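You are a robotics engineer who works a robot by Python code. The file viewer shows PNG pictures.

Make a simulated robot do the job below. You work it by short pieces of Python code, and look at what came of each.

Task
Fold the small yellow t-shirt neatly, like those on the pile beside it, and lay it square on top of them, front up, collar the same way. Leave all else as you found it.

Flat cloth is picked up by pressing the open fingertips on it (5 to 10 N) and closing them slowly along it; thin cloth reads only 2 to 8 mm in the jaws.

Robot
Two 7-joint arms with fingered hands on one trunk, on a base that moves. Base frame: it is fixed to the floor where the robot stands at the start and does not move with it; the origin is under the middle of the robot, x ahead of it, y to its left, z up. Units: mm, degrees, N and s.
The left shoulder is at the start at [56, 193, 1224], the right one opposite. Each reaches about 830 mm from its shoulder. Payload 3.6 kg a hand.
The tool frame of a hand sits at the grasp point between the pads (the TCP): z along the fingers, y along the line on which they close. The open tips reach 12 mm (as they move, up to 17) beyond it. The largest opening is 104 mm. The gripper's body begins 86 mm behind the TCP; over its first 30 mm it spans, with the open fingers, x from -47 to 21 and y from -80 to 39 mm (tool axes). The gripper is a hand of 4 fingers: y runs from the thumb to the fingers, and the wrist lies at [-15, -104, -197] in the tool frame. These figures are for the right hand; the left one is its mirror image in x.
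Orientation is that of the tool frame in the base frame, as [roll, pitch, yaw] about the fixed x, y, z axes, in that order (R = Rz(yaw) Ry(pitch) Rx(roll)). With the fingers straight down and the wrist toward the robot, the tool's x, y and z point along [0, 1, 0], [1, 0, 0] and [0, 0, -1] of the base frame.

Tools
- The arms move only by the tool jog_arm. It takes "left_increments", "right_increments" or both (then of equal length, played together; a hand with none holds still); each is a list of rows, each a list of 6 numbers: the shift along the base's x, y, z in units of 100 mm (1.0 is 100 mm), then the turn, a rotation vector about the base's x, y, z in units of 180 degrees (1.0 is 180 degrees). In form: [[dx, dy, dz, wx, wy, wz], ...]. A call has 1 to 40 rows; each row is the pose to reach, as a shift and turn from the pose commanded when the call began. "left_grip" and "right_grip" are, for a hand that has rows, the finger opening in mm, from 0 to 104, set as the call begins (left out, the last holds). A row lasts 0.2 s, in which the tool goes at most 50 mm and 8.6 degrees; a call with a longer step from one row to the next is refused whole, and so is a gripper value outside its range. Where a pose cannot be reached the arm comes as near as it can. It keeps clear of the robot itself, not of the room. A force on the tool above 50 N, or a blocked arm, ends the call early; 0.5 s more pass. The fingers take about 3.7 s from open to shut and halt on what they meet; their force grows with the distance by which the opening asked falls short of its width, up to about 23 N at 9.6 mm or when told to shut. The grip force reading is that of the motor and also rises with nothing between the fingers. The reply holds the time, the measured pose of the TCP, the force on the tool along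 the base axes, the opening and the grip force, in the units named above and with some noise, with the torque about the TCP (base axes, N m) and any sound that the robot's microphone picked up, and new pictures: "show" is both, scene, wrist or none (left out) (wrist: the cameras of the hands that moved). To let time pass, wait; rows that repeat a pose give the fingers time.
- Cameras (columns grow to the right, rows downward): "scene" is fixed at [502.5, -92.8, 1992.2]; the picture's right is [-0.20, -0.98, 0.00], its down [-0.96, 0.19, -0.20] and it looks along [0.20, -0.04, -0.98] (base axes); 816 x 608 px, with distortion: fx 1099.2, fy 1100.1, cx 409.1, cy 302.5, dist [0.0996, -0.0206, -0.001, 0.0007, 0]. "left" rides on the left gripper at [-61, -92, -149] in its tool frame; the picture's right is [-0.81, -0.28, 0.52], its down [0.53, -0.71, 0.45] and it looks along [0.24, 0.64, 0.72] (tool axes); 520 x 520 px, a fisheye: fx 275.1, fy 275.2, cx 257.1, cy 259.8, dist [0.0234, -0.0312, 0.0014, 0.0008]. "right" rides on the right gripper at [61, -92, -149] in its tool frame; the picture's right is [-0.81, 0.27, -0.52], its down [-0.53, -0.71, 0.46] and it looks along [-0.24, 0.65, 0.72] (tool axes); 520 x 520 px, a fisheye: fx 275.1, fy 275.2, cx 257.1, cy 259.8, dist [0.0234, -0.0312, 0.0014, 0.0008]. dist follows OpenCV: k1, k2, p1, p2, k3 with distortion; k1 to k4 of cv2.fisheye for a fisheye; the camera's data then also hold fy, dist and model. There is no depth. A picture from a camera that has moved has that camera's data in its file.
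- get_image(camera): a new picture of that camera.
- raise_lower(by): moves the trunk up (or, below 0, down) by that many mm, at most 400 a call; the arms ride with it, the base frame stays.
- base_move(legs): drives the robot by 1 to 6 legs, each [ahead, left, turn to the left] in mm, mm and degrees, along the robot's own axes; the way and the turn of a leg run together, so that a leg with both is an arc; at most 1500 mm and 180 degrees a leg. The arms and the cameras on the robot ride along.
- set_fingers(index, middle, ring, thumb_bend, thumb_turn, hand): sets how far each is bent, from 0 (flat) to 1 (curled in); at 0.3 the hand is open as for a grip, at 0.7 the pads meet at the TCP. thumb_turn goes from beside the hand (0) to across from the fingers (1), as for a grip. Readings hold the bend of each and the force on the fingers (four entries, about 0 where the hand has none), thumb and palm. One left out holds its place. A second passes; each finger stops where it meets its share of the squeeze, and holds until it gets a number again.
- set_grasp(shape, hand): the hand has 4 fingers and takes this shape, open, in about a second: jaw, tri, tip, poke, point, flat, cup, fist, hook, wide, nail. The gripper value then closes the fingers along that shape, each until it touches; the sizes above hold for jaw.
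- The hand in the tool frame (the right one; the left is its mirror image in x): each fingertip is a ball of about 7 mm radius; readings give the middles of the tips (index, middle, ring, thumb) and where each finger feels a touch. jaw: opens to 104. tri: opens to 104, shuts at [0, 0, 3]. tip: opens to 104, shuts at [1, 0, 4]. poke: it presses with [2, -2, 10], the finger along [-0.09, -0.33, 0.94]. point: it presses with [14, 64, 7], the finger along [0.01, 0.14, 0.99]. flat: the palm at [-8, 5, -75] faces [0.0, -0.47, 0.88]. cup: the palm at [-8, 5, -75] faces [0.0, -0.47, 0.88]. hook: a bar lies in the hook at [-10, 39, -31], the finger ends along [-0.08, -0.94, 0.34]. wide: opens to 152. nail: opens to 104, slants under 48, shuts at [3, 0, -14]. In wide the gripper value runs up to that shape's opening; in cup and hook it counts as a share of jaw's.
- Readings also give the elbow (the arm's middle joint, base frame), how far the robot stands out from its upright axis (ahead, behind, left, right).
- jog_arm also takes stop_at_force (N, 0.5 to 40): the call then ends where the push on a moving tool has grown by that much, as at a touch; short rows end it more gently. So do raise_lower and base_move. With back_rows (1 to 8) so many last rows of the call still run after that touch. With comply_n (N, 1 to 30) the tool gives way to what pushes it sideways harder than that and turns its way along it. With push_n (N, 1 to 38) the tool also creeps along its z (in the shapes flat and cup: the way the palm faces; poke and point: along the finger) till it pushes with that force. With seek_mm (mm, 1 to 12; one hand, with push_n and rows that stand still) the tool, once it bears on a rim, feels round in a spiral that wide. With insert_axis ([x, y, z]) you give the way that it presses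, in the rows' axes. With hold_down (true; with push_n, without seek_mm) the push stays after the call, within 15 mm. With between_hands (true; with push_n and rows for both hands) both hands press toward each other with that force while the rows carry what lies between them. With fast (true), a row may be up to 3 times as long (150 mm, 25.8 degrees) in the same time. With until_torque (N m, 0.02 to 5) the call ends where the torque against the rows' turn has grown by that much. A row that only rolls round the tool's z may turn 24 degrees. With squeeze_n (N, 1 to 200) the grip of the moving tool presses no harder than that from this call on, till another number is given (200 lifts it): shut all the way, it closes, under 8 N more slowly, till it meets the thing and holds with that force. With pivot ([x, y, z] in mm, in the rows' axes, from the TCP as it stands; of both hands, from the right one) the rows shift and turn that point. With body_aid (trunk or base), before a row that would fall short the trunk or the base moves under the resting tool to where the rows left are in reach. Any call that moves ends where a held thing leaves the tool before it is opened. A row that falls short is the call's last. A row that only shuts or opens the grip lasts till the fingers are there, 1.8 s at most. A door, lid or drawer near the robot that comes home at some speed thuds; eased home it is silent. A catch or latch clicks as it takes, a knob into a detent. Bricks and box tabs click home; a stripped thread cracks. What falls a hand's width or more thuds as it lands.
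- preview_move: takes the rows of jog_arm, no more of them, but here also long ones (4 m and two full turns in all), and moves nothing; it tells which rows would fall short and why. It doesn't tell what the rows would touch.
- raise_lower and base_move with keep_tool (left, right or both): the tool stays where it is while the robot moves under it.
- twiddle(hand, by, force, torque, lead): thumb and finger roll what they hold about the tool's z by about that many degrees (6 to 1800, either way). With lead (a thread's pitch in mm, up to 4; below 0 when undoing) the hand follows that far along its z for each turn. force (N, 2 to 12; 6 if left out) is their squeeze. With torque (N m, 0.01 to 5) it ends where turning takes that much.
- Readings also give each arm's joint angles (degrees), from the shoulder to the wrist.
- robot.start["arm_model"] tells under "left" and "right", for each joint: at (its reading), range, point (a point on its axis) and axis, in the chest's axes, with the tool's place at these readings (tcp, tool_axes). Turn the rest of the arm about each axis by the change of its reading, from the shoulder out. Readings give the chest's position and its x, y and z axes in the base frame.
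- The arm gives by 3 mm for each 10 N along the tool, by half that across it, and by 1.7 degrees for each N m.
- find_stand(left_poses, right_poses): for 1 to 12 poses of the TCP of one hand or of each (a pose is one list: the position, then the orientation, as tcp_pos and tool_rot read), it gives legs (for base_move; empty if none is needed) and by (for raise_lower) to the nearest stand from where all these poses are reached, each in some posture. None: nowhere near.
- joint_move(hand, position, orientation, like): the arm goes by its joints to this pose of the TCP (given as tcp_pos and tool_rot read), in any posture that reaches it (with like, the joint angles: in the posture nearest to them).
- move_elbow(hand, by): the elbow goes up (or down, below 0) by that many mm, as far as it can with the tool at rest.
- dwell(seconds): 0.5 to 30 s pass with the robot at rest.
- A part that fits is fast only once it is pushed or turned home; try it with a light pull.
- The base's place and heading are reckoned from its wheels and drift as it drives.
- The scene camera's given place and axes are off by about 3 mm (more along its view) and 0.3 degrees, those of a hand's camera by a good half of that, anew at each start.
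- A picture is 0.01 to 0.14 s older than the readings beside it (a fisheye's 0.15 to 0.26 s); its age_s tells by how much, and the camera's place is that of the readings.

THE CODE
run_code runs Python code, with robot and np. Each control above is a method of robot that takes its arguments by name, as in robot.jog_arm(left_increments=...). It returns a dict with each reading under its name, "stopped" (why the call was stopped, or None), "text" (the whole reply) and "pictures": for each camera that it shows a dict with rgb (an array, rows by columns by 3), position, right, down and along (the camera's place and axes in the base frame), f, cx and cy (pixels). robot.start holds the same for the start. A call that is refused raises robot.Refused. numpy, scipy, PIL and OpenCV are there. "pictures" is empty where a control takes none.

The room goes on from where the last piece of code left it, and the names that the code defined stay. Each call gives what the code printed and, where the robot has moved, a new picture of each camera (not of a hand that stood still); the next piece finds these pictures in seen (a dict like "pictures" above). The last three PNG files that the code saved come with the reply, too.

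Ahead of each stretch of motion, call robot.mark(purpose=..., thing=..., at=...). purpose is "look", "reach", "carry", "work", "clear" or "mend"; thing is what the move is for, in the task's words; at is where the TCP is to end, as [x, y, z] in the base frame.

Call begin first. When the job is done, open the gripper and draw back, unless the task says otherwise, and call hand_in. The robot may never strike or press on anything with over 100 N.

Request:
begin()

```text
The code runs in /workdir/runs/start0.
time_s: 0.0
left_tcp_pos: [480.7, 88.5, 906.1]
left_tool_rot: [-179.9, -0.1, 89.9]
left_wrist_force: [0.0, 0.0, 0.0]
left_torque: [0.0, 0.0, 0.0]
left_gripper_width: 103.7
left_gripper_force: 0.0
left_shape: jaw
left_bend: [0.3, 0.3, 0.3, 0.3, 0.97]
left_finger forces: [0.0, 0.1, 0.1, 0.0, 0.0, 0.0]
left_fingertips: [[-5.7, 58.2, 3.2], [10.8, 59.0, 4.2], [28.4, 59.9, 0.2], [0.1, -59.7, 2.4]]
left_joint angles: [44.1, 15.6, -30.1, 119.3, 5.2, -98.0, 33.8]
left_elbow: [190.0, 263.1, 950.0]
right_tcp_pos: [371.4, -253.8, 933.9]
right_tool_rot: [-179.8, 0.0, 90.1]
right_wrist_force: [0.0, 0.0, 0.0]
right_torque: [0.0, 0.0, 0.0]
right_gripper_width: 103.7
right_gripper_force: 0.0
right_shape: jaw
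right_bend: [0.3, 0.3, 0.3, 0.3, 0.97]
right_finger forces: [0.0, 0.0, 0.0, 0.0, 0.0, 0.1]
right_fingertips: [[5.9, 58.0, 3.2], [-10.0, 59.0, 4.5], [-28.0, 59.4, -0.5], [-0.5, -58.8, 2.5]]
right_joint angles: [24.1, 76.5, -20.3, 143.7, 35.0, -70.6, 61.8]
right_elbow: [85.0, -494.0, 1142.0]
trunk travel left (down, up): [-453.0, 83.0]
robot x, y, heading: [-3.3, 4.4, -0.0]
stands out: [560.0, 260.0, 330.0, 570.0]
chest position: [37.6, -0.0, 1232.2]
chest axes: [[0.9219, 0.0, -0.3873], [0.0, 1.0, 0.0], [0.3873, 0.0, 0.9219]]
at 0 s; pictures: scene, right, left
```

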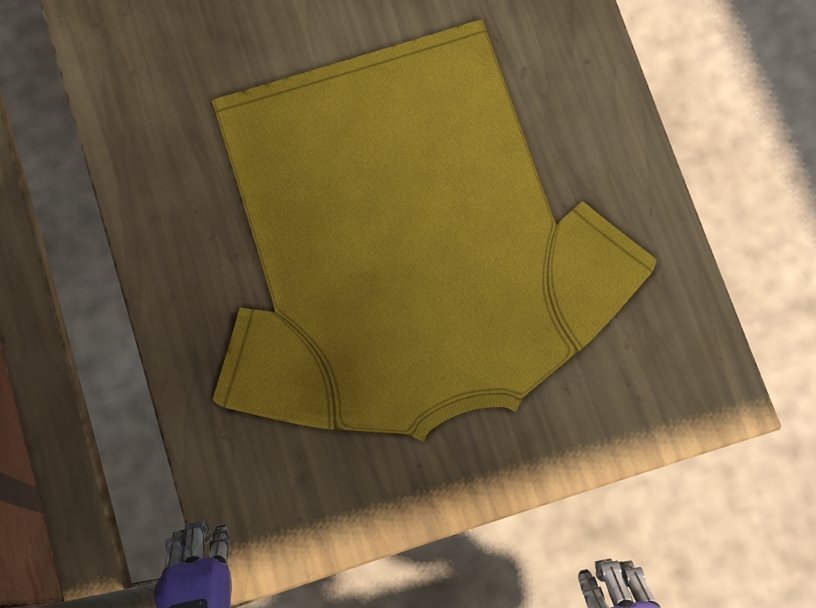

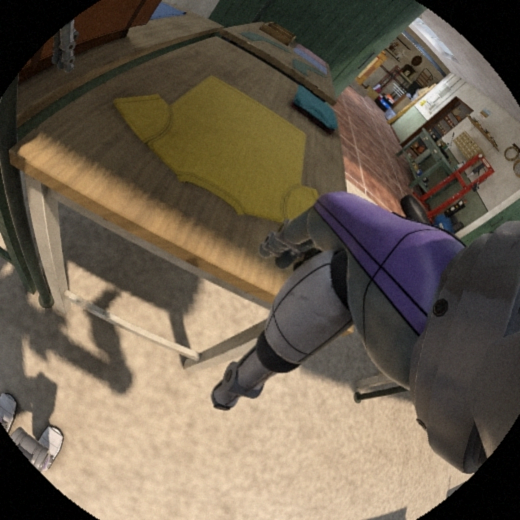

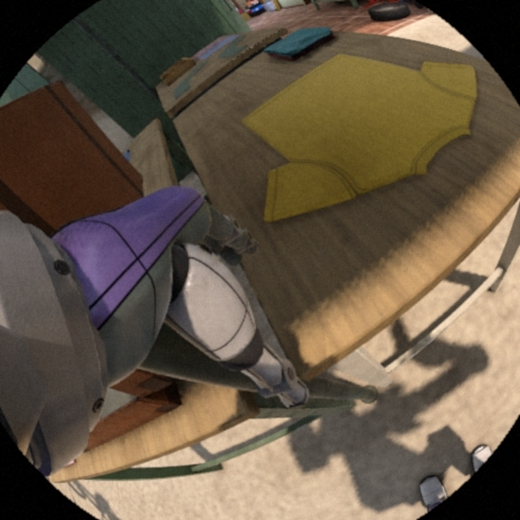

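```python
import cv2, json
from PIL import Image
print(robot.start.keys())
P=robot.start['pictures']
for k,v in P.items():
    print(k,{a:(b if a!='rgb' else b.shape) for a,b in v.items()})
print(robot.start['arm_model'])
for k in ['left','right']:
    im=Image.fromarray(P[k]['rgb']); im.resize((1300,1300),Image.LANCZOS).save(f'{k}0.png')
im=Image.fromarray(P['scene']['rgb']); im.resize((1632,1216),Image.LANCZOS).save('scene0.png')
print([m for m in dir(robot) if not m.startswith('_')])
```

```text
dict_keys(['stopped', 'text', 'time_s', 'left_tcp_pos', 'left_tool_rot', 'left_wrist_force', 'left_torque', 'left_gripper_width', 'left_gripper_force', 'left_shape', 'left_bend', 'left_finger forces', 'left_fingertips', 'left_joint angles', 'left_elbow', 'right_tcp_pos', 'right_tool_rot', 'right_wrist_force', 'right_torque', 'right_gripper_width', 'right_gripper_force', 'right_shape', 'right_bend', 'right_finger forces', 'right_fingertips', 'right_joint angles', 'right_elbow', 'trunk travel left (down, up)', 'robot x, y, heading', 'stands out', 'chest position', 'chest axes', 'pictures', 'arm_model'])
scene {'position': array([ 502.5,  -92.8, 1992.2]), 'right': array([-0.1987, -0.9801,  0.    ]), 'down': array([-0.9595,  0.1945, -0.2039]), 'along': array([ 0.1999, -0.0405, -0.979 ]), 'f': 1099.2, 'cx': 409.1, 'cy': 302.5, 'fy': 1100.1, 'dist': array([ 0.0996, -0.0206, -0.001 ,  0.0007,  0.    ]), 'model': 'radial', 'age_s': 0.071, 'rgb': (608, 816, 3)}
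right {'position': array([ 280.4, -192.2, 1082.9]), 'right': array([ 0.2788, -0.8097,  0.5163]), 'down': array([-0.7146, -0.5342, -0.4517]), 'along': array([ 0.6415, -0.243 , -0.7276]), 'f': 275.1, 'cx': 257.1, 'cy': 259.8, 'fy': 275.2, 'dist': array([ 0.0234, -0.0312,  0.0014,  0.0008]), 'model': 'fisheye', 'age_s': 0.198, 'rgb': (520, 520, 3)}
left {'position': array([ 388.3,   27.2, 1054.9]), 'right': array([-0.2782, -0.809 , -0.5178]), 'down': array([-0.7146,  0.5345, -0.4513]), 'along': array([ 0.6419,  0.2444, -0.7268]), 'f': 275.1, 'cx': 257.1, 'cy': 259.8, 'fy': 275.2, 'dist': array([ 0.0234, -0.0312,  0.0014,  0.0008]), 'model': 'fisheye', 'age_s': 0.202, 'rgb': (520, 520, 3)}
{'left': {'at': [44.09, 15.62, -30.09, 119.29, 5.16, -97.95, 33.77], 'range': [[-66.0, 170.0], [-23.0, 147.0], [-147.0, 147.0], [2.0, 144.0], [-164.0, 164.0], [-115.0, 115.0], [-172.0, 172.0]], 'point': [[20.0, 124.6, 0.0], [20.0, 192.6, 0.0], [82.7, 217.8, -64.8], [249.9, 262.5, -201.1], [304.4, 211.5, -139.7], [362.4, 103.2, 12.8], [409.9, 103.3, -15.0]], 'axis': [[0.0, -1.0, 0.0], [0.7183, 0.0, 0.6957], [-0.67, -0.2692, 0.6918], [-0.1981, -0.8333, -0.5162], [-0.2961, 0.5529, -0.7789], [-0.2814, -0.8297, -0.482], [-0.863, -0.0008, 0.5052]], 'slides': [False, False, False, False, False, False, False], 'tcp': [534.8, 88.5, -129.0], 'tool_axes': [[0.0007, 1.0, 0.0029], [0.9228, -0.0017, 0.3852], [0.3852, 0.0024, -0.9228]]}, 'right': {'at': [24.15, 76.47, -20.3, 143.72, 35.02, -70.63, 61.77], 'range': [[-66.0, 170.0], [-23.0, 147.0], [-147.0, 147.0], [2.0, 144.0], [-164.0, 164.0], [-115.0, 115.0], [-172.0, 172.0]], 'point': [[20.0, -124.6, 0.0], [20.0, -192.6, 0.0], [29.0, -283.6, -20.0], [78.8, -493.6, -64.4], [150.9, -431.8, -46.3], [251.0, -268.9, -3.8], [298.5, -268.9, -31.6]], 'axis': [[0.0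, -1.0, 0.0], [-0.9125, 0.0, -0.4091], [0.0957, -0.9722, -0.2135], [-0.0564, -0.2195, 0.974], [0.5109, 0.8318, 0.217], [0.446, -0.4723, 0.7603], [0.8628, 0.0008, -0.5056]], 'slides': [False, False, False, False, False, False, False], 'tcp': [423.3, -253.8, -145.7], 'tool_axes': [[-0.0011, 1.0, -0.0004], [0.923, 0.0011, 0.3847], [0.3847, 0.0001, -0.923]]}}
['Refused', 'start']
at 0 s; pictures: left0.png, right0.png, scene0.png
```

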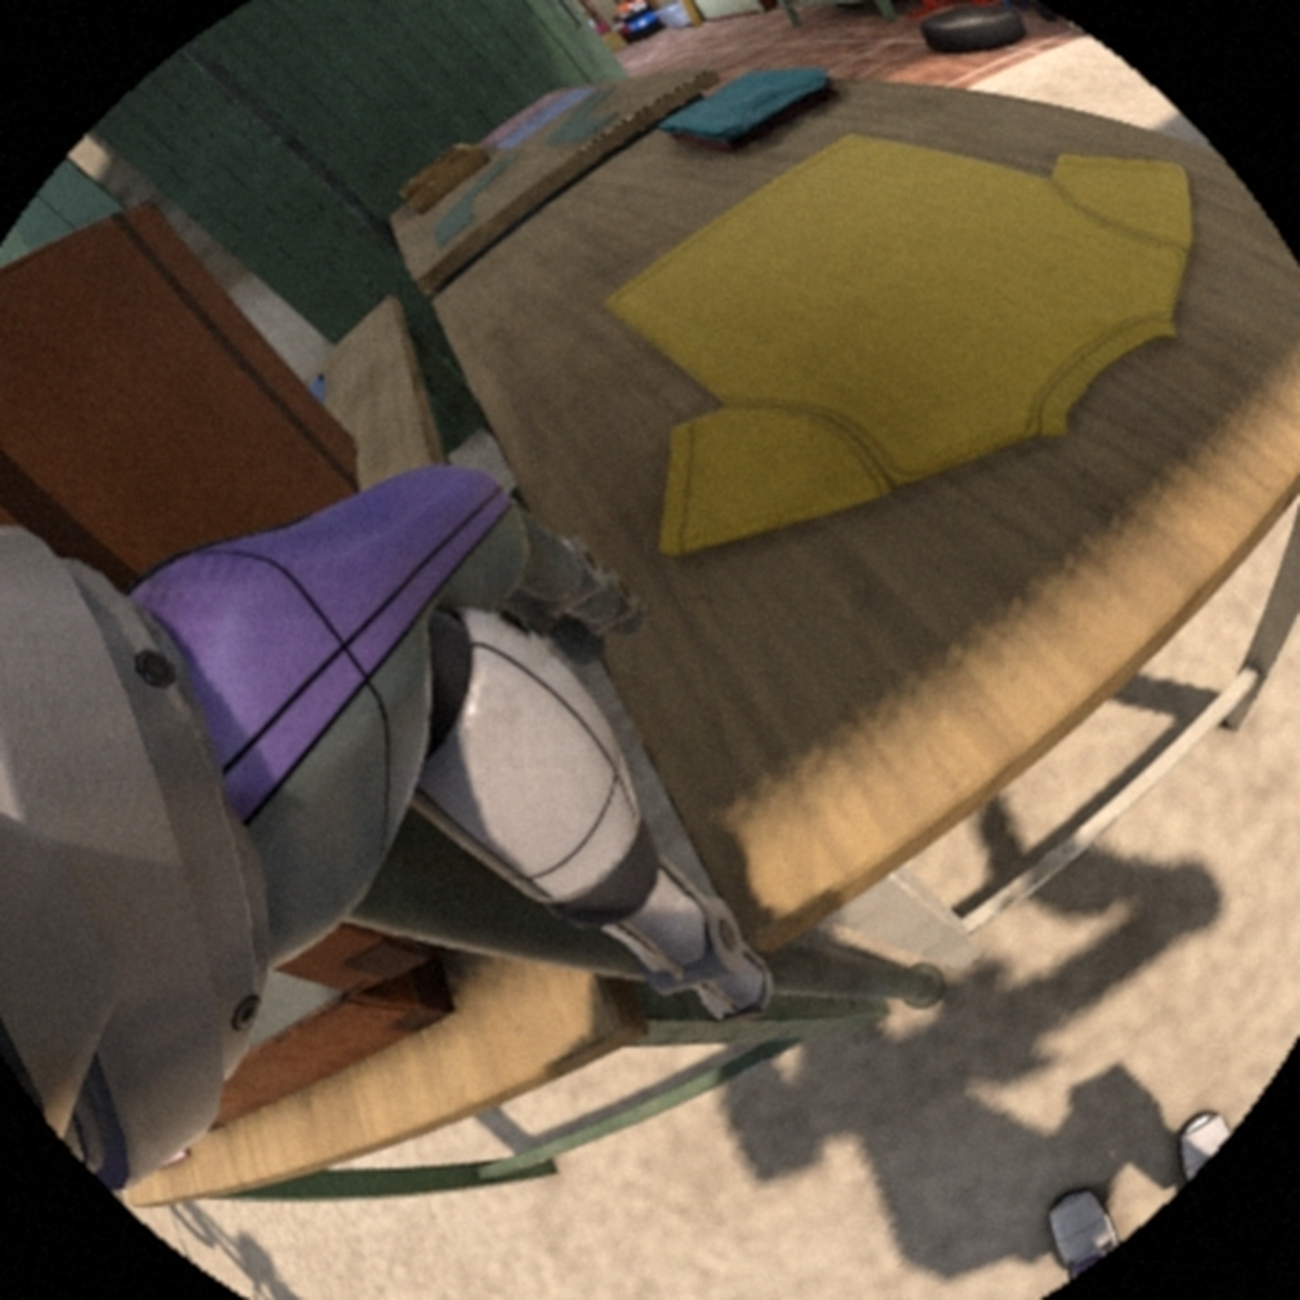

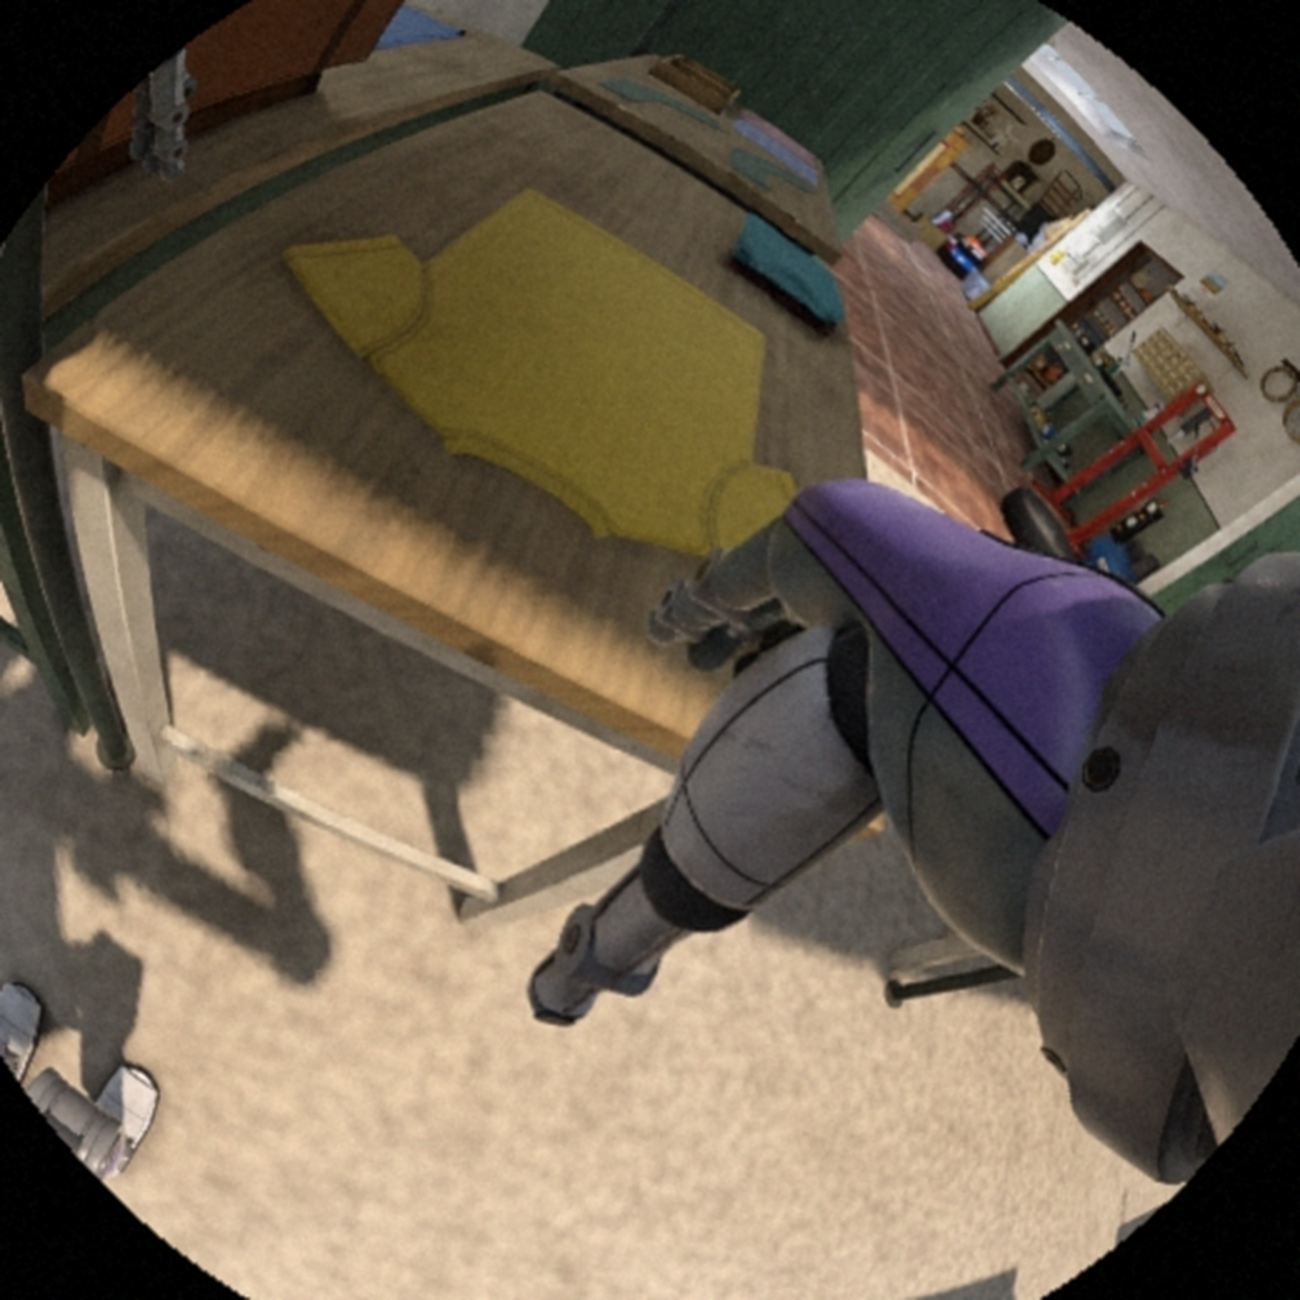

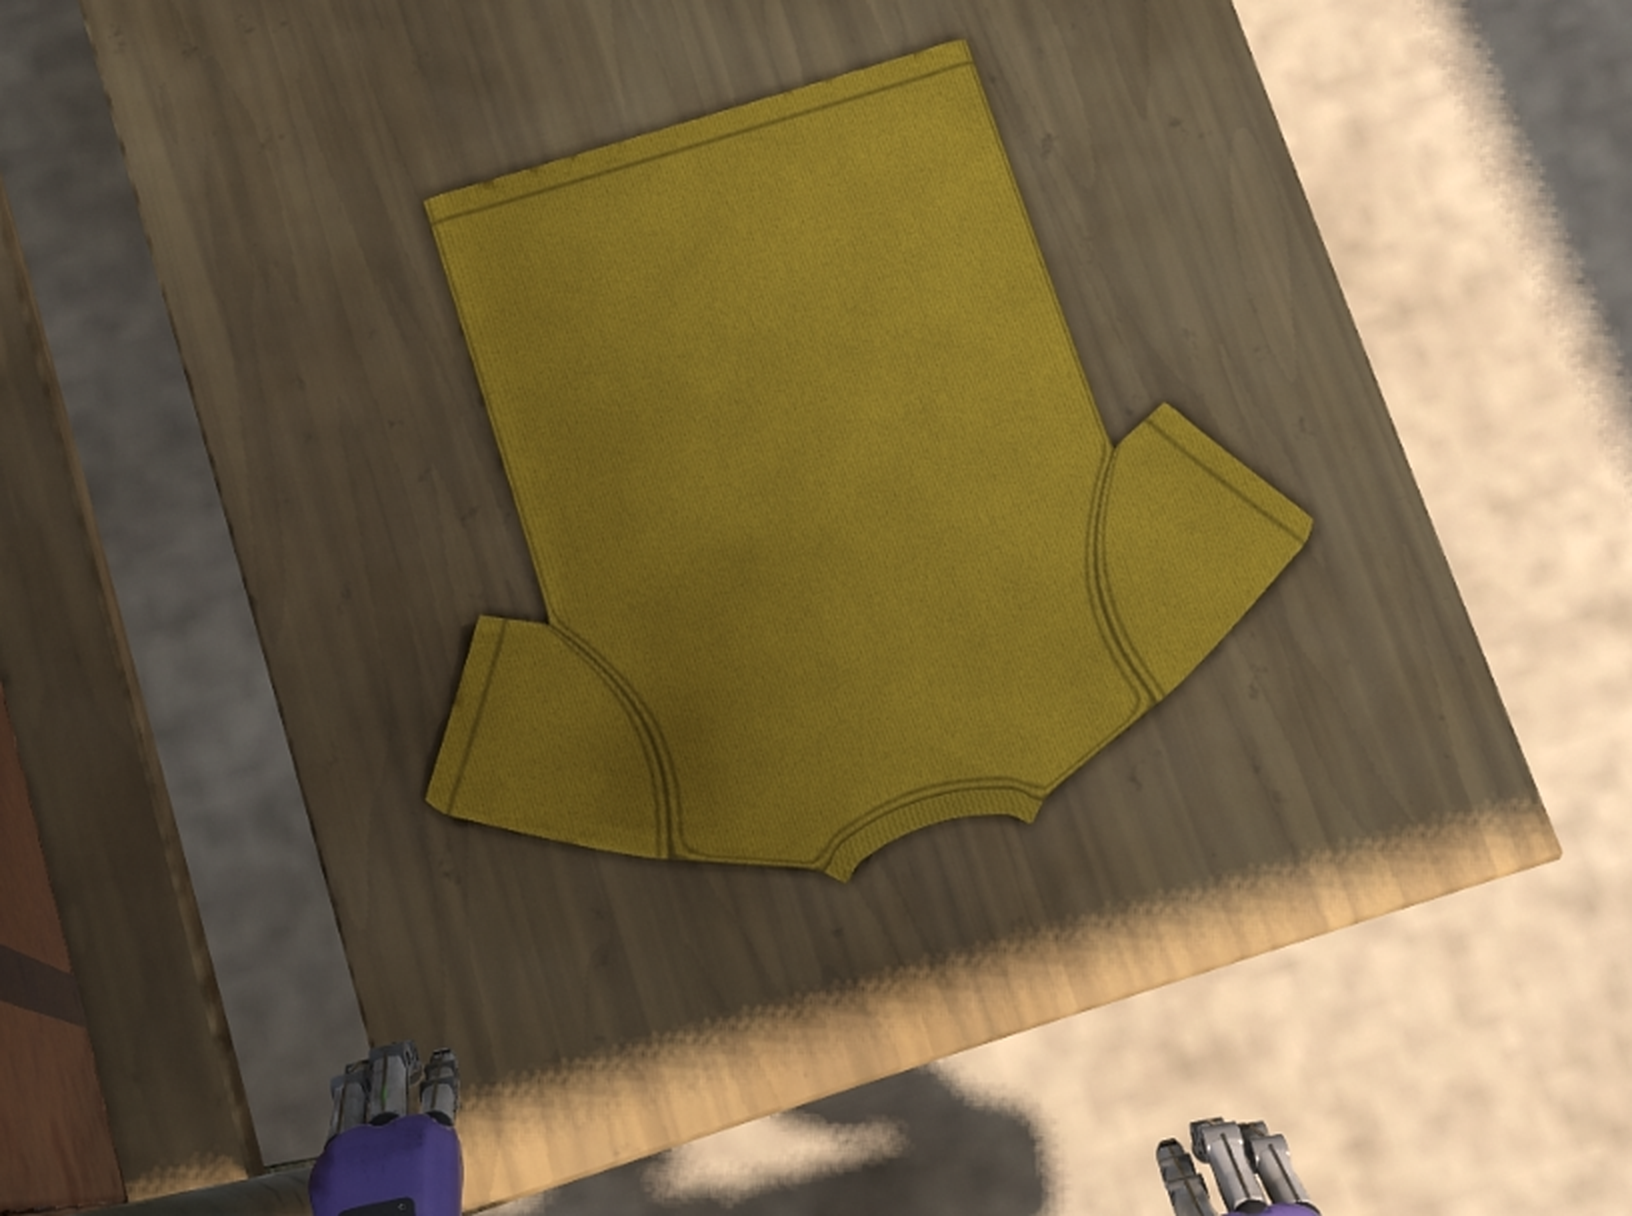

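```python
def K(c): return np.array([[c['f'],0,c['cx']],[0,c['fy'],c['cy']],[0,0,1.]])
def Rc(c): return np.stack([c['right'],c['down'],c['along']],1)
def ray(c,uv):
    uv=np.asarray(uv,float).reshape(-1,2)
    if c['model']=='fisheye':
        x=(uv[:,0]-c['cx'])/c['f']; y=(uv[:,1]-c['cy'])/c['fy']
        td=np.hypot(x,y); th=td.copy(); k=c['dist']
        for _ in range(20):
            f=th*(1+k[0]*th**2+k[1]*th**4+k[2]*th**6+k[3]*th**8)-td
            df=1+3*k[0]*th**2+5*k[1]*th**4+7*k[2]*th**6+9*k[3]*th**8
            th-=f/df
        s=np.sin(th)/np.maximum(td,1e-9)
        d=np.stack([x*s,y*s,np.cos(th)],1)
    else:
        n=cv2.undistortPoints(uv.reshape(-1,1,2),K(c),np.array(c['dist'])).reshape(-1,2)
        d=np.c_[n,np.ones(len(n))]; d/=np.linalg.norm(d,axis=1)[:,None]
    return d@Rc(c).T
def proj(c,X):
    X=np.asarray(X,float).reshape(-1,3); p=(X-c['position'])@Rc(c)
    k=c['dist']
    if c['model']=='fisheye':
        r=np.hypot(p[:,0],p[:,1]); th=np.arctan2(r,p[:,2])
        td=th*(1+k[0]*th**2+k[1]*th**4+k[2]*th**6+k[3]*th**8)
        s=td/np.maximum(r,1e-9)
        return np.stack([c['cx']+c['f']*p[:,0]*s,c['cy']+c['fy']*p[:,1]*s],1)
    x=p[:,0]/p[:,2]; y=p[:,1]/p[:,2]; r2=x*x+y*y
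    g=1+k[0]*r2+k[1]*r2*r2+k[4]*r2**3
    xd=x*g+2*k[2]*x*y+k[3]*(r2+2*x*x); yd=y*g+k[2]*(r2+2*y*y)+2*k[3]*x*y
    return np.stack([c['cx']+c['f']*xd,c['cy']+c['fy']*yd],1)
def onz(c,uv,z):
    d=ray(c,uv); t=(z-c['position'][2])/d[:,2]
    return c['position']+d*t[:,None]
def tri(obs):
    A=np.zeros((3,3)); b=np.zeros(3)
    for c,uv in obs:
        d=ray(c,uv)[0]; M=np.eye(3)-np.outer(d,d); A+=M; b+=M@c['position']
    X=np.linalg.solve(A,b)
    return X,[np.round(proj(c,X)[0]-uv,1) for c,uv in obs]
S=lambda u,v:(u/2-.25,v/2-.25)
F=lambda u,v:(u/2.5-.3,v/2.5-.3)
pts={'hemL':(S(424,201),F(606,302),F(529,188)),
'hemR':(S(966,39),F(850,135),F(766,338)),
'slvLtop':(S(426,800),F(661,552),F(284,253)),
'slvLbot':(S(479,615),F(672,427),F(396,236)),
'colL':(S(848,882),F(1066,434),F(449,452)),
'colR':(S(1033,823),F(1175,336),F(603,537)),
}
for n,(a,b,c) in pts.items():
    print(n,*tri([(P['scene'],a),(P['left'],b),(P['right'],c)]))
```

```text
hemL [1029.79642132   30.17333256  781.47537976] [array([ 3.5, -0.3]), array([-1.2,  1.5]), array([ 0.5, -0.4])]
hemR [1066.7891601  -295.87032519  780.13719074] [array([-0. ,  0.3]), array([0.1, 0.8]), array([ 0.7, -0.3])]
slvLtop [686.44614883  89.045726   778.75183964] [array([ 1.8, -0.9]), array([-0.3,  2.1]), array([ 0.6, -0.9])]
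slvLbot [781.35659916  43.35212745 783.20930738] [array([1.3, 0.1]), array([-0.7,  1.5]), array([ 0.9, -0.4])]
colL [ 593.205893   -128.65665659  783.88329001] [array([1. , 1.3]), array([-1.6,  0.6]), array([ 0.9, -0.1])]
colR [ 605.83934113 -236.49218876  783.52979664] [array([ 2.4, -0. ]), array([-0.5, -0.1]), array([-1.2, -0.6])]
at 0 s; pictures: none, as the robot has not moved
```

```python
def top(c,z,xr,yr,s=1.0,grid=100,gain=1.0):
    xs=np.arange(xr[1],xr[0],-1/s); ys=np.arange(yr[1],yr[0],-1/s)
    X,Y=np.meshgrid(xs,ys,indexing='ij')
    uv=proj(c,np.stack([X.ravel(),Y.ravel(),np.full(X.size,z)],1)).astype(np.float32)
    im=cv2.remap(np.ascontiguousarray(c['rgb']),uv[:,0].reshape(X.shape),uv[:,1].reshape(X.shape),cv2.INTER_CUBIC)
    im=np.clip(im.astype(float)*gain,0,255).astype(np.uint8)
    if grid:
        for x in range(int(np.ceil(xr[0]/grid))*grid,int(xr[1]),grid):
            r=int((xr[1]-x)*s); cv2.line(im,(0,r),(12,r),(255,255,255),1); cv2.putText(im,str(x),(14,r+4),0,0.4,(255,255,255),1)
            for y in range(int(np.ceil(yr[0]/grid))*grid,int(yr[1]),grid):
                cv2.drawMarker(im,(int((yr[1]-y)*s),r),(255,255,255),cv2.MARKER_CROSS,6,1)
        for y in range(int(np.ceil(yr[0]/grid))*grid,int(yr[1]),grid):
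            q=int((yr[1]-y)*s); cv2.putText(im,str(y),(q-12,12),0,0.4,(255,255,255),1)
    return im
def save(im,n): Image.fromarray(im).save(n)
a=top(P['left'],780,(400,1700),(-650,300),0.8,gain=1.4); b=top(P['right'],780,(400,1700),(-650,300),0.8,gain=1.4)
save(np.hstack([a,b]),'t1.png')
save(top(P['scene'],781,(400,1150),(-600,250),1.5,gain=1.3),'t2.png')
pp={'hemL':S(424,201),'hemR':S(966,39),'pitL':S(548,623),'pitR':S(1113,446),'slLb':S(479,615),'slLt':S(426,800),'slRb':S(1165,402),'slRt':S(1313,520),'shL':S(670,859),'shR':S(1160,697),'colL':S(848,882),'colR':S(1033,823),'nkL':S(820,870),'nkR':S(1046,798),'tabNR':S(1562,855),'tabR':S(1232,0),'tabL':S(80,0),'tabL2':S(365,1040),'tabN':S(470,1208)}
W={k:onz(P['scene'],v,781)[0] for k,v in pp.items()}
for k,v in W.items(): print(k,v.round(1))
```

```text
hemL [1030.5   34.3  781. ]
hemR [1066.8 -295.8  781. ]
pitL [770.2   8.  781. ]
pitR [ 807.4 -325.7  781. ]
slLb [782.3  45.  781. ]
slLt [685.6  90.8 781. ]
slRb [ 826.8 -360.5  781. ]
slRt [ 742.6 -426.   781. ]
shL [626.8 -34.7 781. ]
shR [ 661.1 -318.7  781. ]
colL [ 595.1 -127.9  781. ]
colR [ 606.6 -234.2  781. ]
nkL [ 604.6 -114.2  781. ]
nkR [ 618.6 -244.3  781. ]
tabNR [ 533.9 -511.1  781. ]
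tabR [1058.5 -454.1  781. ]
tabL [1190.6  209.7  781. ]
tabL2 [564.8 143.2 781. ]
tabN [468.1 102.1 781. ]
at 0 s; pictures: t1.png, t2.png
```

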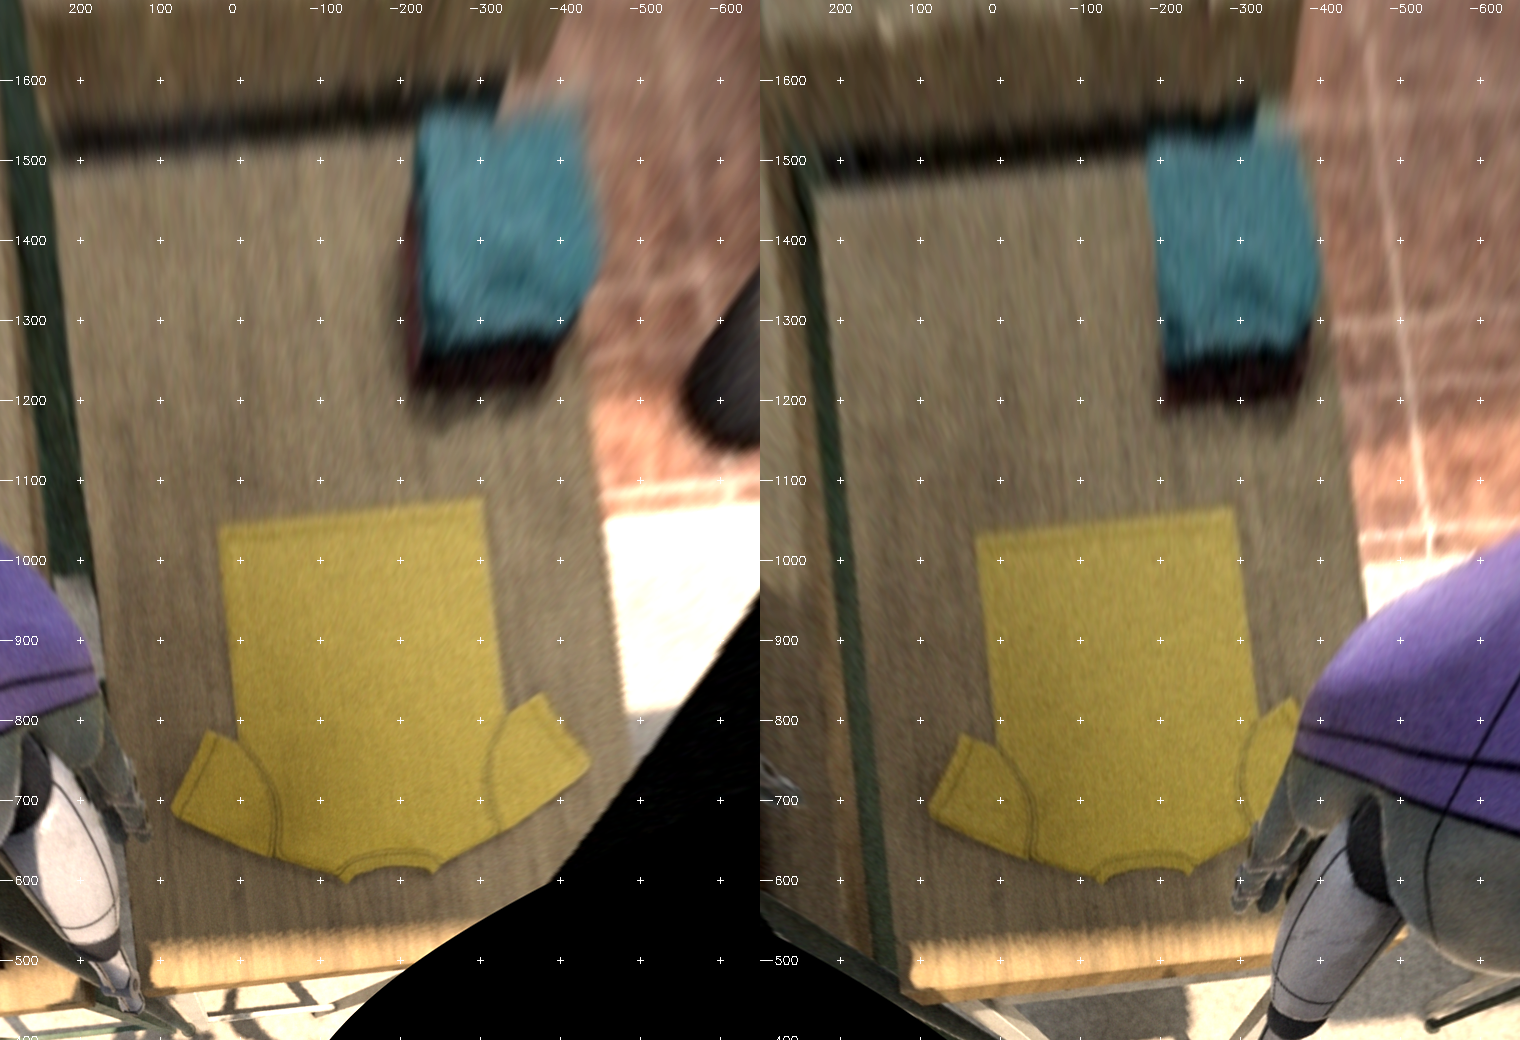

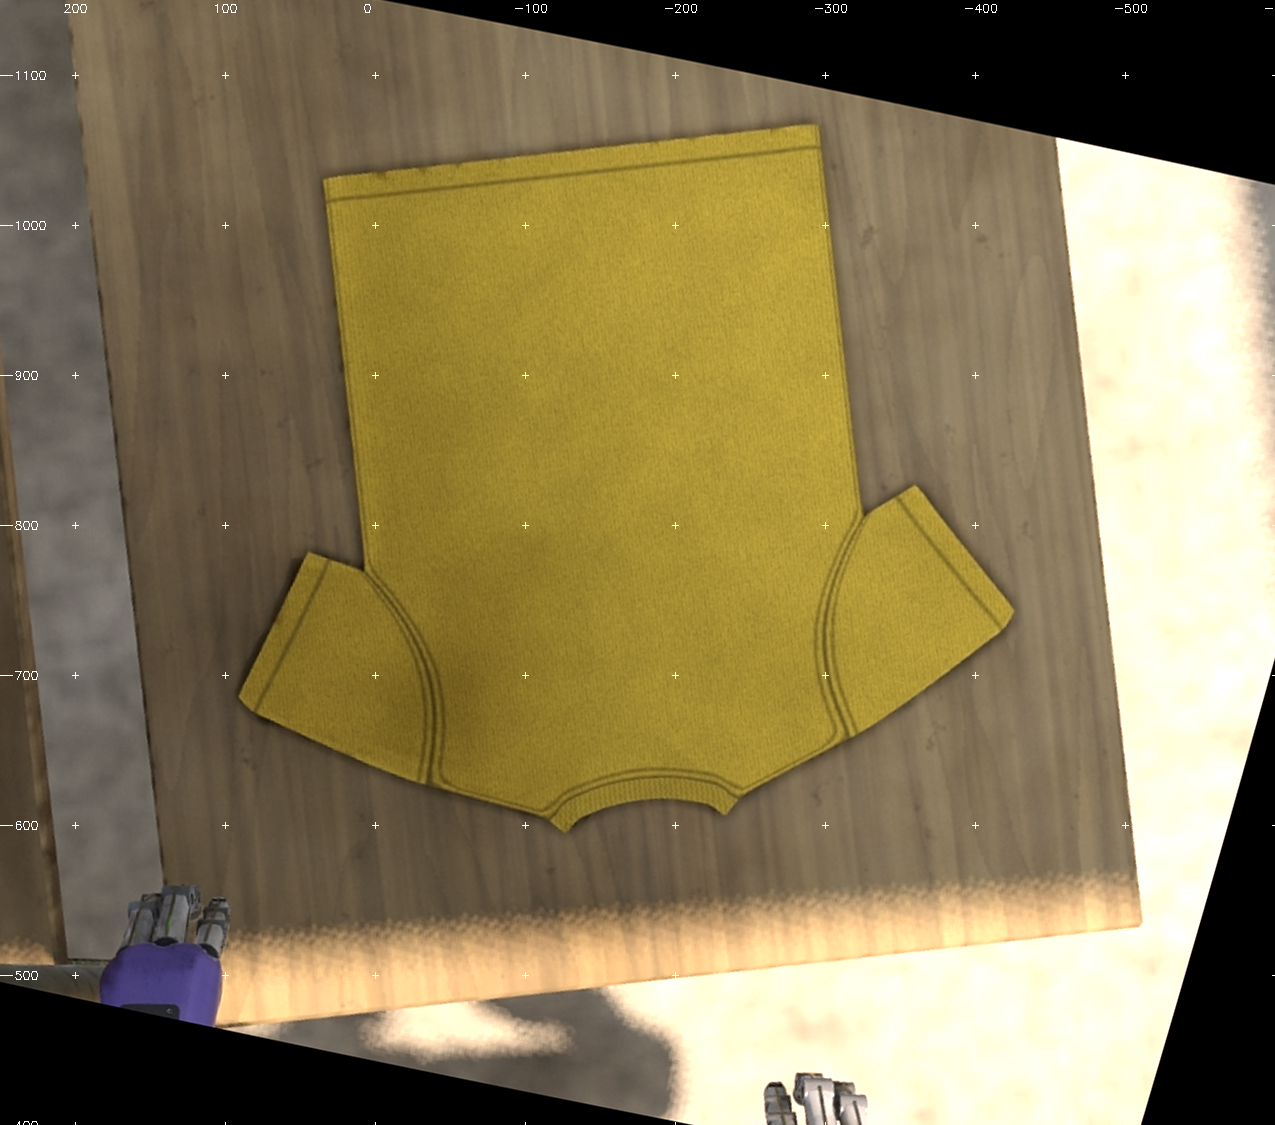

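```python
from scipy.spatial.transform import Rotation as Rot
a=top(P['left'],0,(-500,2500),(-2000,600),0.25,grid=500); b=top(P['right'],0,(-500,2500),(-2000,600),0.25,grid=500); c=top(P['scene'],0,(-500,2500),(-2000,600),0.25,grid=500)
save(np.hstack([a,b,c]),'t1.png')
TH=np.radians(6.2); U=np.array([np.cos(TH),np.sin(TH),0]); V=np.array([-np.sin(TH),np.cos(TH),0]); Z=np.array([0,0,1.]); O=np.array([600.9,-180.0,0])
def w(u,v,z): return O+u*U+v*V+z*Z
def uv_(X): X=np.asarray(X)-O; return np.stack([X@U,X@V,X@Z],-1)
for k,v in W.items(): print(k,uv_(v).round(1))
def ori(yaw=0,pitch=0,roll=0):
    # yaw: heading of tool y relative to +V (left positive); pitch>0: fingertips point forward; roll about forward axis
    R0=np.stack([-U,V,-Z],1)
    R=Rot.from_rotvec(Z*np.radians(yaw))*Rot.from_rotvec(V*np.radians(roll))*Rot.from_rotvec(U*np.radians(pitch))*Rot.from_matrix(R0)
    return R
def pose(u,v,z,**k): return list(w(u,v,z).round(1))+list(ori(**k).as_euler('xyz',degrees=True).round(1))
print(pose(150,225,790),ori(pitch=30).as_matrix())
for p in [0,15,30]:
    r=robot.find_stand(left_poses=[pose(150,225,790,pitch=p),pose(150,-225,790),pose(150,85,930,pitch=p)],right_poses=[pose(430,155,790,pitch=p),pose(430,-155,790)])
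    print(p,r['text'])
```

```text
hemL [450.2 166.7 781. ]
hemR [ 450.7 -165.4  781. ]
pitL [188.6 168.6 781. ]
pitR [ 189.5 -167.1  781. ]
slLb [204.7 204.1 781. ]
slLt [113.4 260.1 781. ]
slRb [ 205.1 -203.8  781. ]
slRt [ 114.3 -259.9  781. ]
shL [ 41.5 141.7 781. ]
shR [  44.9 -144.4  781. ]
colL [-1.00e-01  5.24e+01  7.81e+02]
colR [-2.00e-01 -5.45e+01  7.81e+02]
nkL [ 10.8  65.  781. ]
nkR [ 10.7 -65.8 781. ]
tabNR [-102.4 -321.9  781. ]
tabR [ 425.3 -322.   781. ]
tabL [628.3 323.7 781. ]
tabL2 [ -1.  325.2 781. ]
tabN [-101.6  294.8  781. ]
[np.float64(725.7), np.float64(59.9), np.float64(790.0), np.float64(180.0), np.float64(0.0), np.float64(-173.8)] [[-9.94150964e-01 -9.35301856e-02 -5.39996779e-02]
 [-1.07999356e-01  8.60959990e-01  4.97075482e-01]
 [-3.46944695e-18  5.00000000e-01 -8.66025404e-01]]
0 legs: [[1050.0, -525.0, 0.0], [0.0, 0.0, 90.0]]
by: 0.0
15 legs: [[1050.0, -525.0, 0.0], [0.0, 0.0, 90.0]]
by: 0.0
30 legs: [[1050.0, -525.0, 0.0], [0.0, 0.0, 90.0]]
by: 0.0
at 0 s; pictures: scene, t1.png
```

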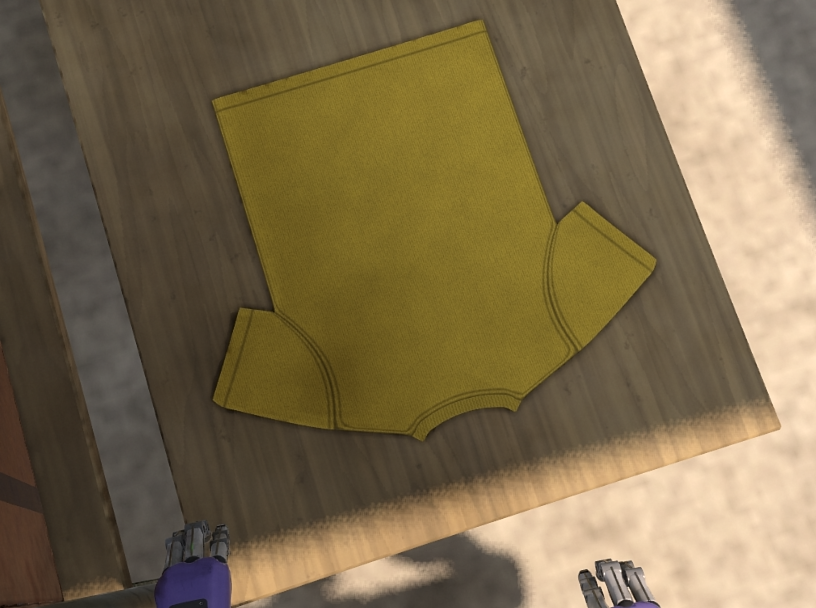

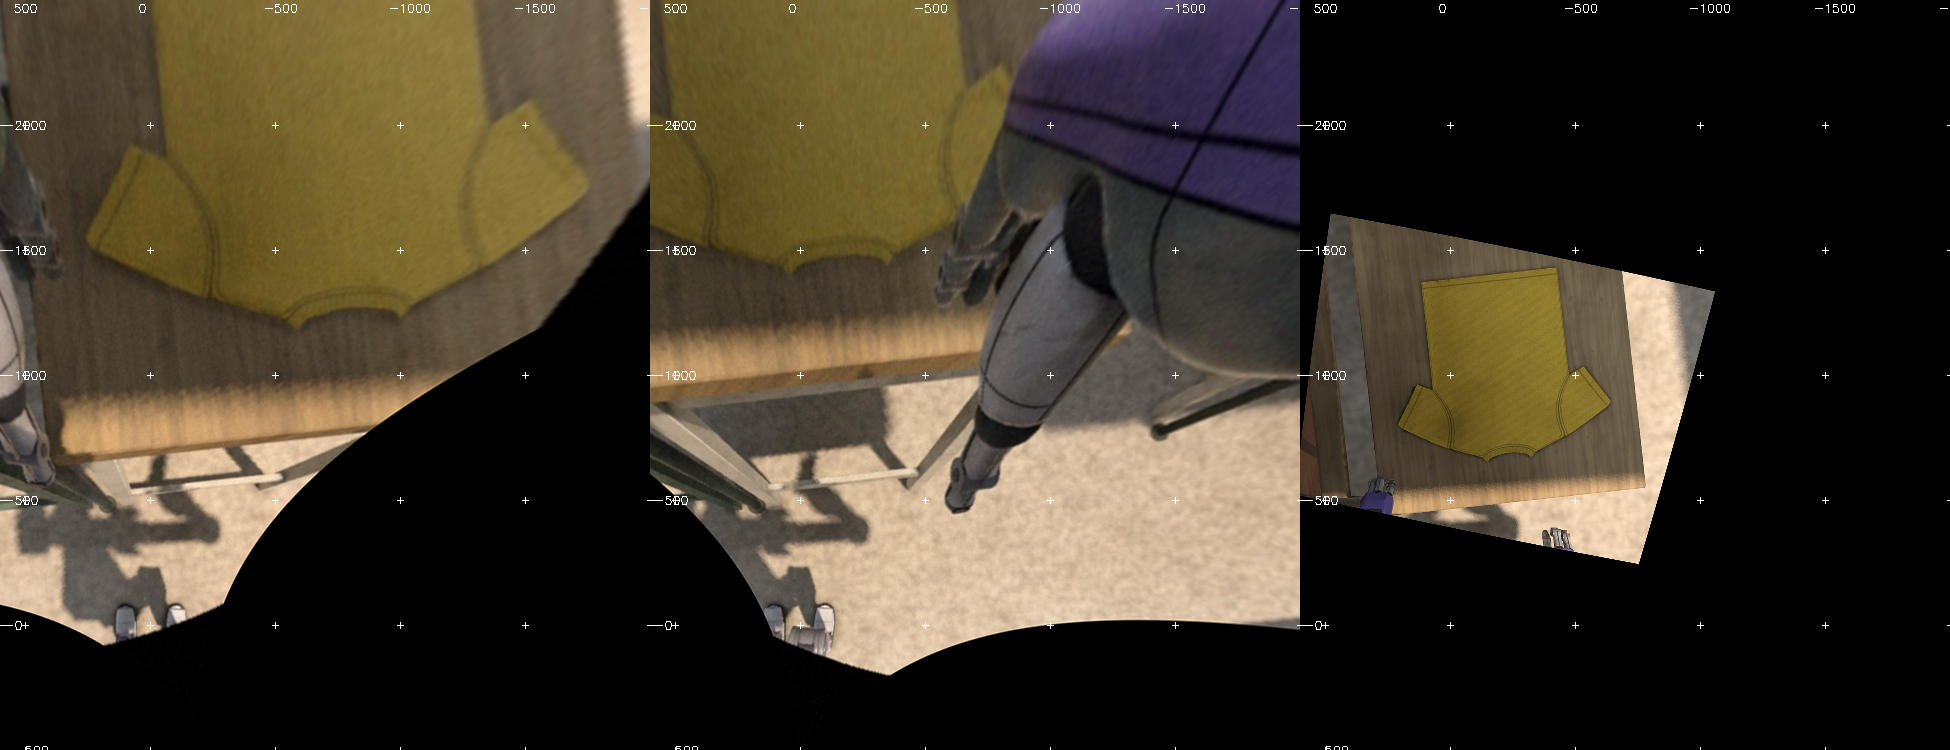

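```python
st=robot.start
def Rof(e): return Rot.from_euler('xyz',e,degrees=True)
Rdown=Rot.from_matrix(np.array([[0,1,0],[1,0,0],[0,0,-1.]]).T)
def prev(hand,p,R):
    d=(np.array(p)-np.array(st[hand+'_tcp_pos']))/100
    r=(R*Rof(st[hand+'_tool_rot']).inv()).as_rotvec()/np.pi
    return robot.preview_move(**{hand+'_increments':[list(d)+list(r)]})['text']
for pit in [0,25,45]:
  for d in [250,550,650,750,850]:
    R=Rot.from_rotvec([0,-np.radians(pit),0])*Rdown
    print(pit,d,prev('left',[d,140,790],R).replace('\n',' | '))
```

```text
0 250 every row is in reach | left fingertips at the last pose, as now bent (base frame): [[308.0, 134.0, 787.0], [309.0, 151.0, 786.0], [310.0, 168.0, 790.0], [191.0, 140.0, 788.0]]
0 550 every row is in reach | left fingertips at the last pose, as now bent (base frame): [[608.0, 134.0, 787.0], [609.0, 151.0, 786.0], [610.0, 168.0, 790.0], [491.0, 140.0, 788.0]]
0 650 every row is in reach | left fingertips at the last pose, as now bent (base frame): [[708.0, 134.0, 787.0], [709.0, 151.0, 786.0], [710.0, 168.0, 790.0], [591.0, 140.0, 788.0]]
0 750 left hand would fall short: row 1 (row 1: the arm is stretched; short by 35.0 mm and 0.0 degrees; the last pose is in reach with the trunk moved by -200.0 mm; with body_aid the robot looks for a place from which the rows are in reach) | left fingertips at the last pose, as now bent (base frame): [[808.0, 134.0, 787.0], [809.0, 151.0, 786.0], [810.0, 168.0, 790.0], [691.0, 140.0, 788.0]]
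0 850 left hand would fall short: row 1 (row 1: the arm is stretched; short by 130.0 mm and 0.0 degrees; no clear posture reaches the last pose from here; it does with the base 100.0 mm ahead and 0.0 to the left and the trunk moved by -300.0; with body_aid the robot looks for a place from which the rows are in reach) | left fingertips at the last pose, as now bent (base frame): [[908.0, 134.0, 787.0], [909.0, 151.0, 786.0], [910.0, 168.0, 790.0], [791.0, 140.0, 788.0]]
25 250 every row is in reach | left fingertips at the last pose, as now bent (base frame): [[304.0, 134.0, 812.0], [305.0, 151.0, 811.0], [304.0, 168.0, 815.0], [197.0, 140.0, 763.0]]
25 550 every row is in reach | left fingertips at the last pose, as now bent (base frame): [[604.0, 134.0, 812.0], [605.0, 151.0, 811.0], [604.0, 168.0, 815.0], [497.0, 140.0, 763.0]]
25 650 every row is in reach | left fingertips at the last pose, as now bent (base frame): [[704.0, 134.0, 812.0], [705.0, 151.0, 811.0], [704.0, 168.0, 815.0], [597.0, 140.0, 763.0]]
25 750 every row is in reach | left fingertips at the last pose, as now bent (base frame): [[804.0, 134.0, 812.0], [805.0, 151.0, 811.0], [804.0, 168.0, 815.0], [697.0, 140.0, 763.0]]
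25 850 left hand would fall short: row 1 (row 1: the arm is stretched; short by 92.0 mm and 6.0 degrees; the last pose is in reach with the trunk moved by -300.0 mm; with body_aid the robot looks for a place from which the rows are in reach) | left fingertips at the last pose, as now bent (base frame): [[904.0, 134.0, 812.0], [905.0, 151.0, 811.0], [904.0, 168.0, 815.0], [797.0, 140.0, 763.0]]
45 250 every row is in reach | left fingertips at the last pose, as now bent (base frame): [[293.0, 134.0, 829.0], [295.0, 151.0, 829.0], [292.0, 168.0, 832.0], [210.0, 140.0, 747.0]]
45 550 every row is in reach | left fingertips at the last pose, as now bent (base frame): [[593.0, 134.0, 829.0], [595.0, 151.0, 829.0], [592.0, 168.0, 832.0], [510.0, 140.0, 747.0]]
45 650 every row is in reach | left fingertips at the last pose, as now bent (base frame): [[693.0, 134.0, 829.0], [695.0, 151.0, 829.0], [692.0, 168.0, 832.0], [610.0, 140.0, 747.0]]
45 750 left hand would fall short: row 1 (row 1: the arm is stretched; short by 5.0 mm and 1.0 degrees; the last pose is in reach with the trunk moved by -100.0 mm; with body_aid the robot looks for a place from which the rows are in reach) | left fingertips at the last pose, as now bent (base frame): [[793.0, 134.0, 829.0], [795.0, 151.0, 829.0], [792.0, 168.0, 832.0], [710.0, 140.0, 747.0]]
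45 850 left hand would fall short: row 1 (row 1: the arm is stretched; short by 92.0 mm and 11.0 degrees; the last pose is in reach with the trunk moved by -250.0 mm; with body_aid the robot looks for a place from which the rows are in reach) | left fingertips at the last pose, as now bent (base frame): [[893.0, 134.0, 829.0], [895.0, 151.0, 829.0], [892.0, 168.0, 832.0], [810.0, 140.0, 747.0]]
at 0 s; pictures: scene
```

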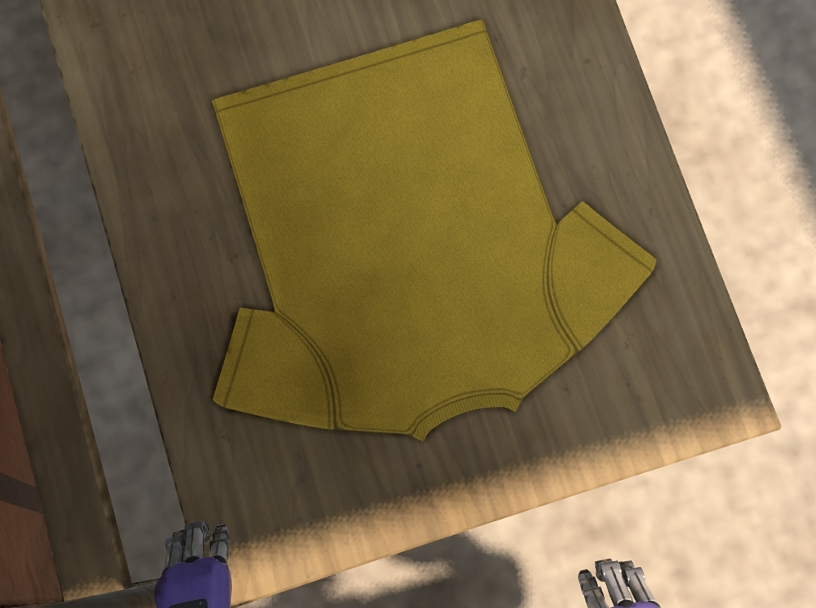

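```python
def leg(p0,p1):
    dth=np.radians(p1[2]-p0[2]); mid=np.radians(p0[2])+dth/2
    d=np.array(p1[:2])-np.array(p0[:2]); c,s=np.cos(mid),np.sin(mid)
    k=1 if abs(dth)<1e-6 else (dth/2)/np.sin(dth/2)
    return [float(k*(c*d[0]+s*d[1])),float(k*(-s*d[0]+c*d[1])),float(np.degrees(dth))]
g=w(290,-495,0)
p0=st['robot x, y, heading']; p1=[380,-800,50]; p2=[g[0],g[1],96.2]
legs=[leg(p0,p1),leg(p1,p2)]; print(legs,p2)
robot.mark(purpose='reach',thing='yellow t-shirt',at=[float(x) for x in w(206,-11,906)])
st=robot.base_move(legs=legs); print(st['text'])
```

```text
[[7.674868367615803, -919.9374651916954, 50.0], [324.63006029475997, -505.6680901917789, 46.2]] [np.float64(942.6634606264527), np.float64(-640.7849140115495), 96.2]
time_s: 12.8
left_tcp_pos: [807.2, -171.8, 905.9]
left_tool_rot: [-179.8, -0.2, -174.3]
left_wrist_force: [0.0, 0.0, -0.4]
left_torque: [0.03, -0.01, 0.0]
left_gripper_width: 103.7
left_gripper_force: 0.0
left_shape: jaw
left_bend: [0.3, 0.3, 0.3, 0.3, 0.97]
left_finger forces: [0.0, 0.0, 0.1, 0.1, 0.0, 0.0]
left_fingertips: [[-5.7, 58.2, 3.2], [10.8, 59.0, 4.2], [28.4, 59.9, 0.2], [0.1, -59.7, 2.4]]
left_joint angles: [44.1, 15.6, -30.1, 119.3, 5.2, -98.0, 33.8]
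left_elbow: [663.0, -479.0, 950.0]
right_tcp_pos: [1158.8, -245.7, 933.7]
right_tool_rot: [-179.8, 0.0, -174.1]
right_wrist_force: [0.5, 0.0, 0.1]
right_torque: [0.0, 0.08, 0.04]
right_gripper_width: 103.7
right_gripper_force: 0.1
right_shape: jaw
right_bend: [0.3, 0.3, 0.3, 0.3, 0.97]
right_finger forces: [0.0, 0.0, 0.1, 0.1, 0.0, 0.0]
right_fingertips: [[5.9, 58.0, 3.2], [-10.0, 59.0, 4.5], [-28.0, 59.4, -0.5], [-0.5, -58.8, 2.5]]
right_joint angles: [24.2, 76.5, -20.3, 143.7, 35.1, -70.6, 61.7]
right_elbow: [1426.0, -506.0, 1142.0]
trunk travel left (down, up): [-453.0, 83.0]
robot x, y, heading: [941.8, -642.6, 95.8]
stands out: [560.0, 260.0, 330.0, 570.0]
chest position: [940.3, -603.5, 1232.1]
chest axes: [[-0.0936, 0.9171, -0.3876], [-0.9948, -0.1014, 0.0004], [-0.0389, 0.3856, 0.9218]]
cut short: leg 1
at 13 s; pictures: scene, right, left
```

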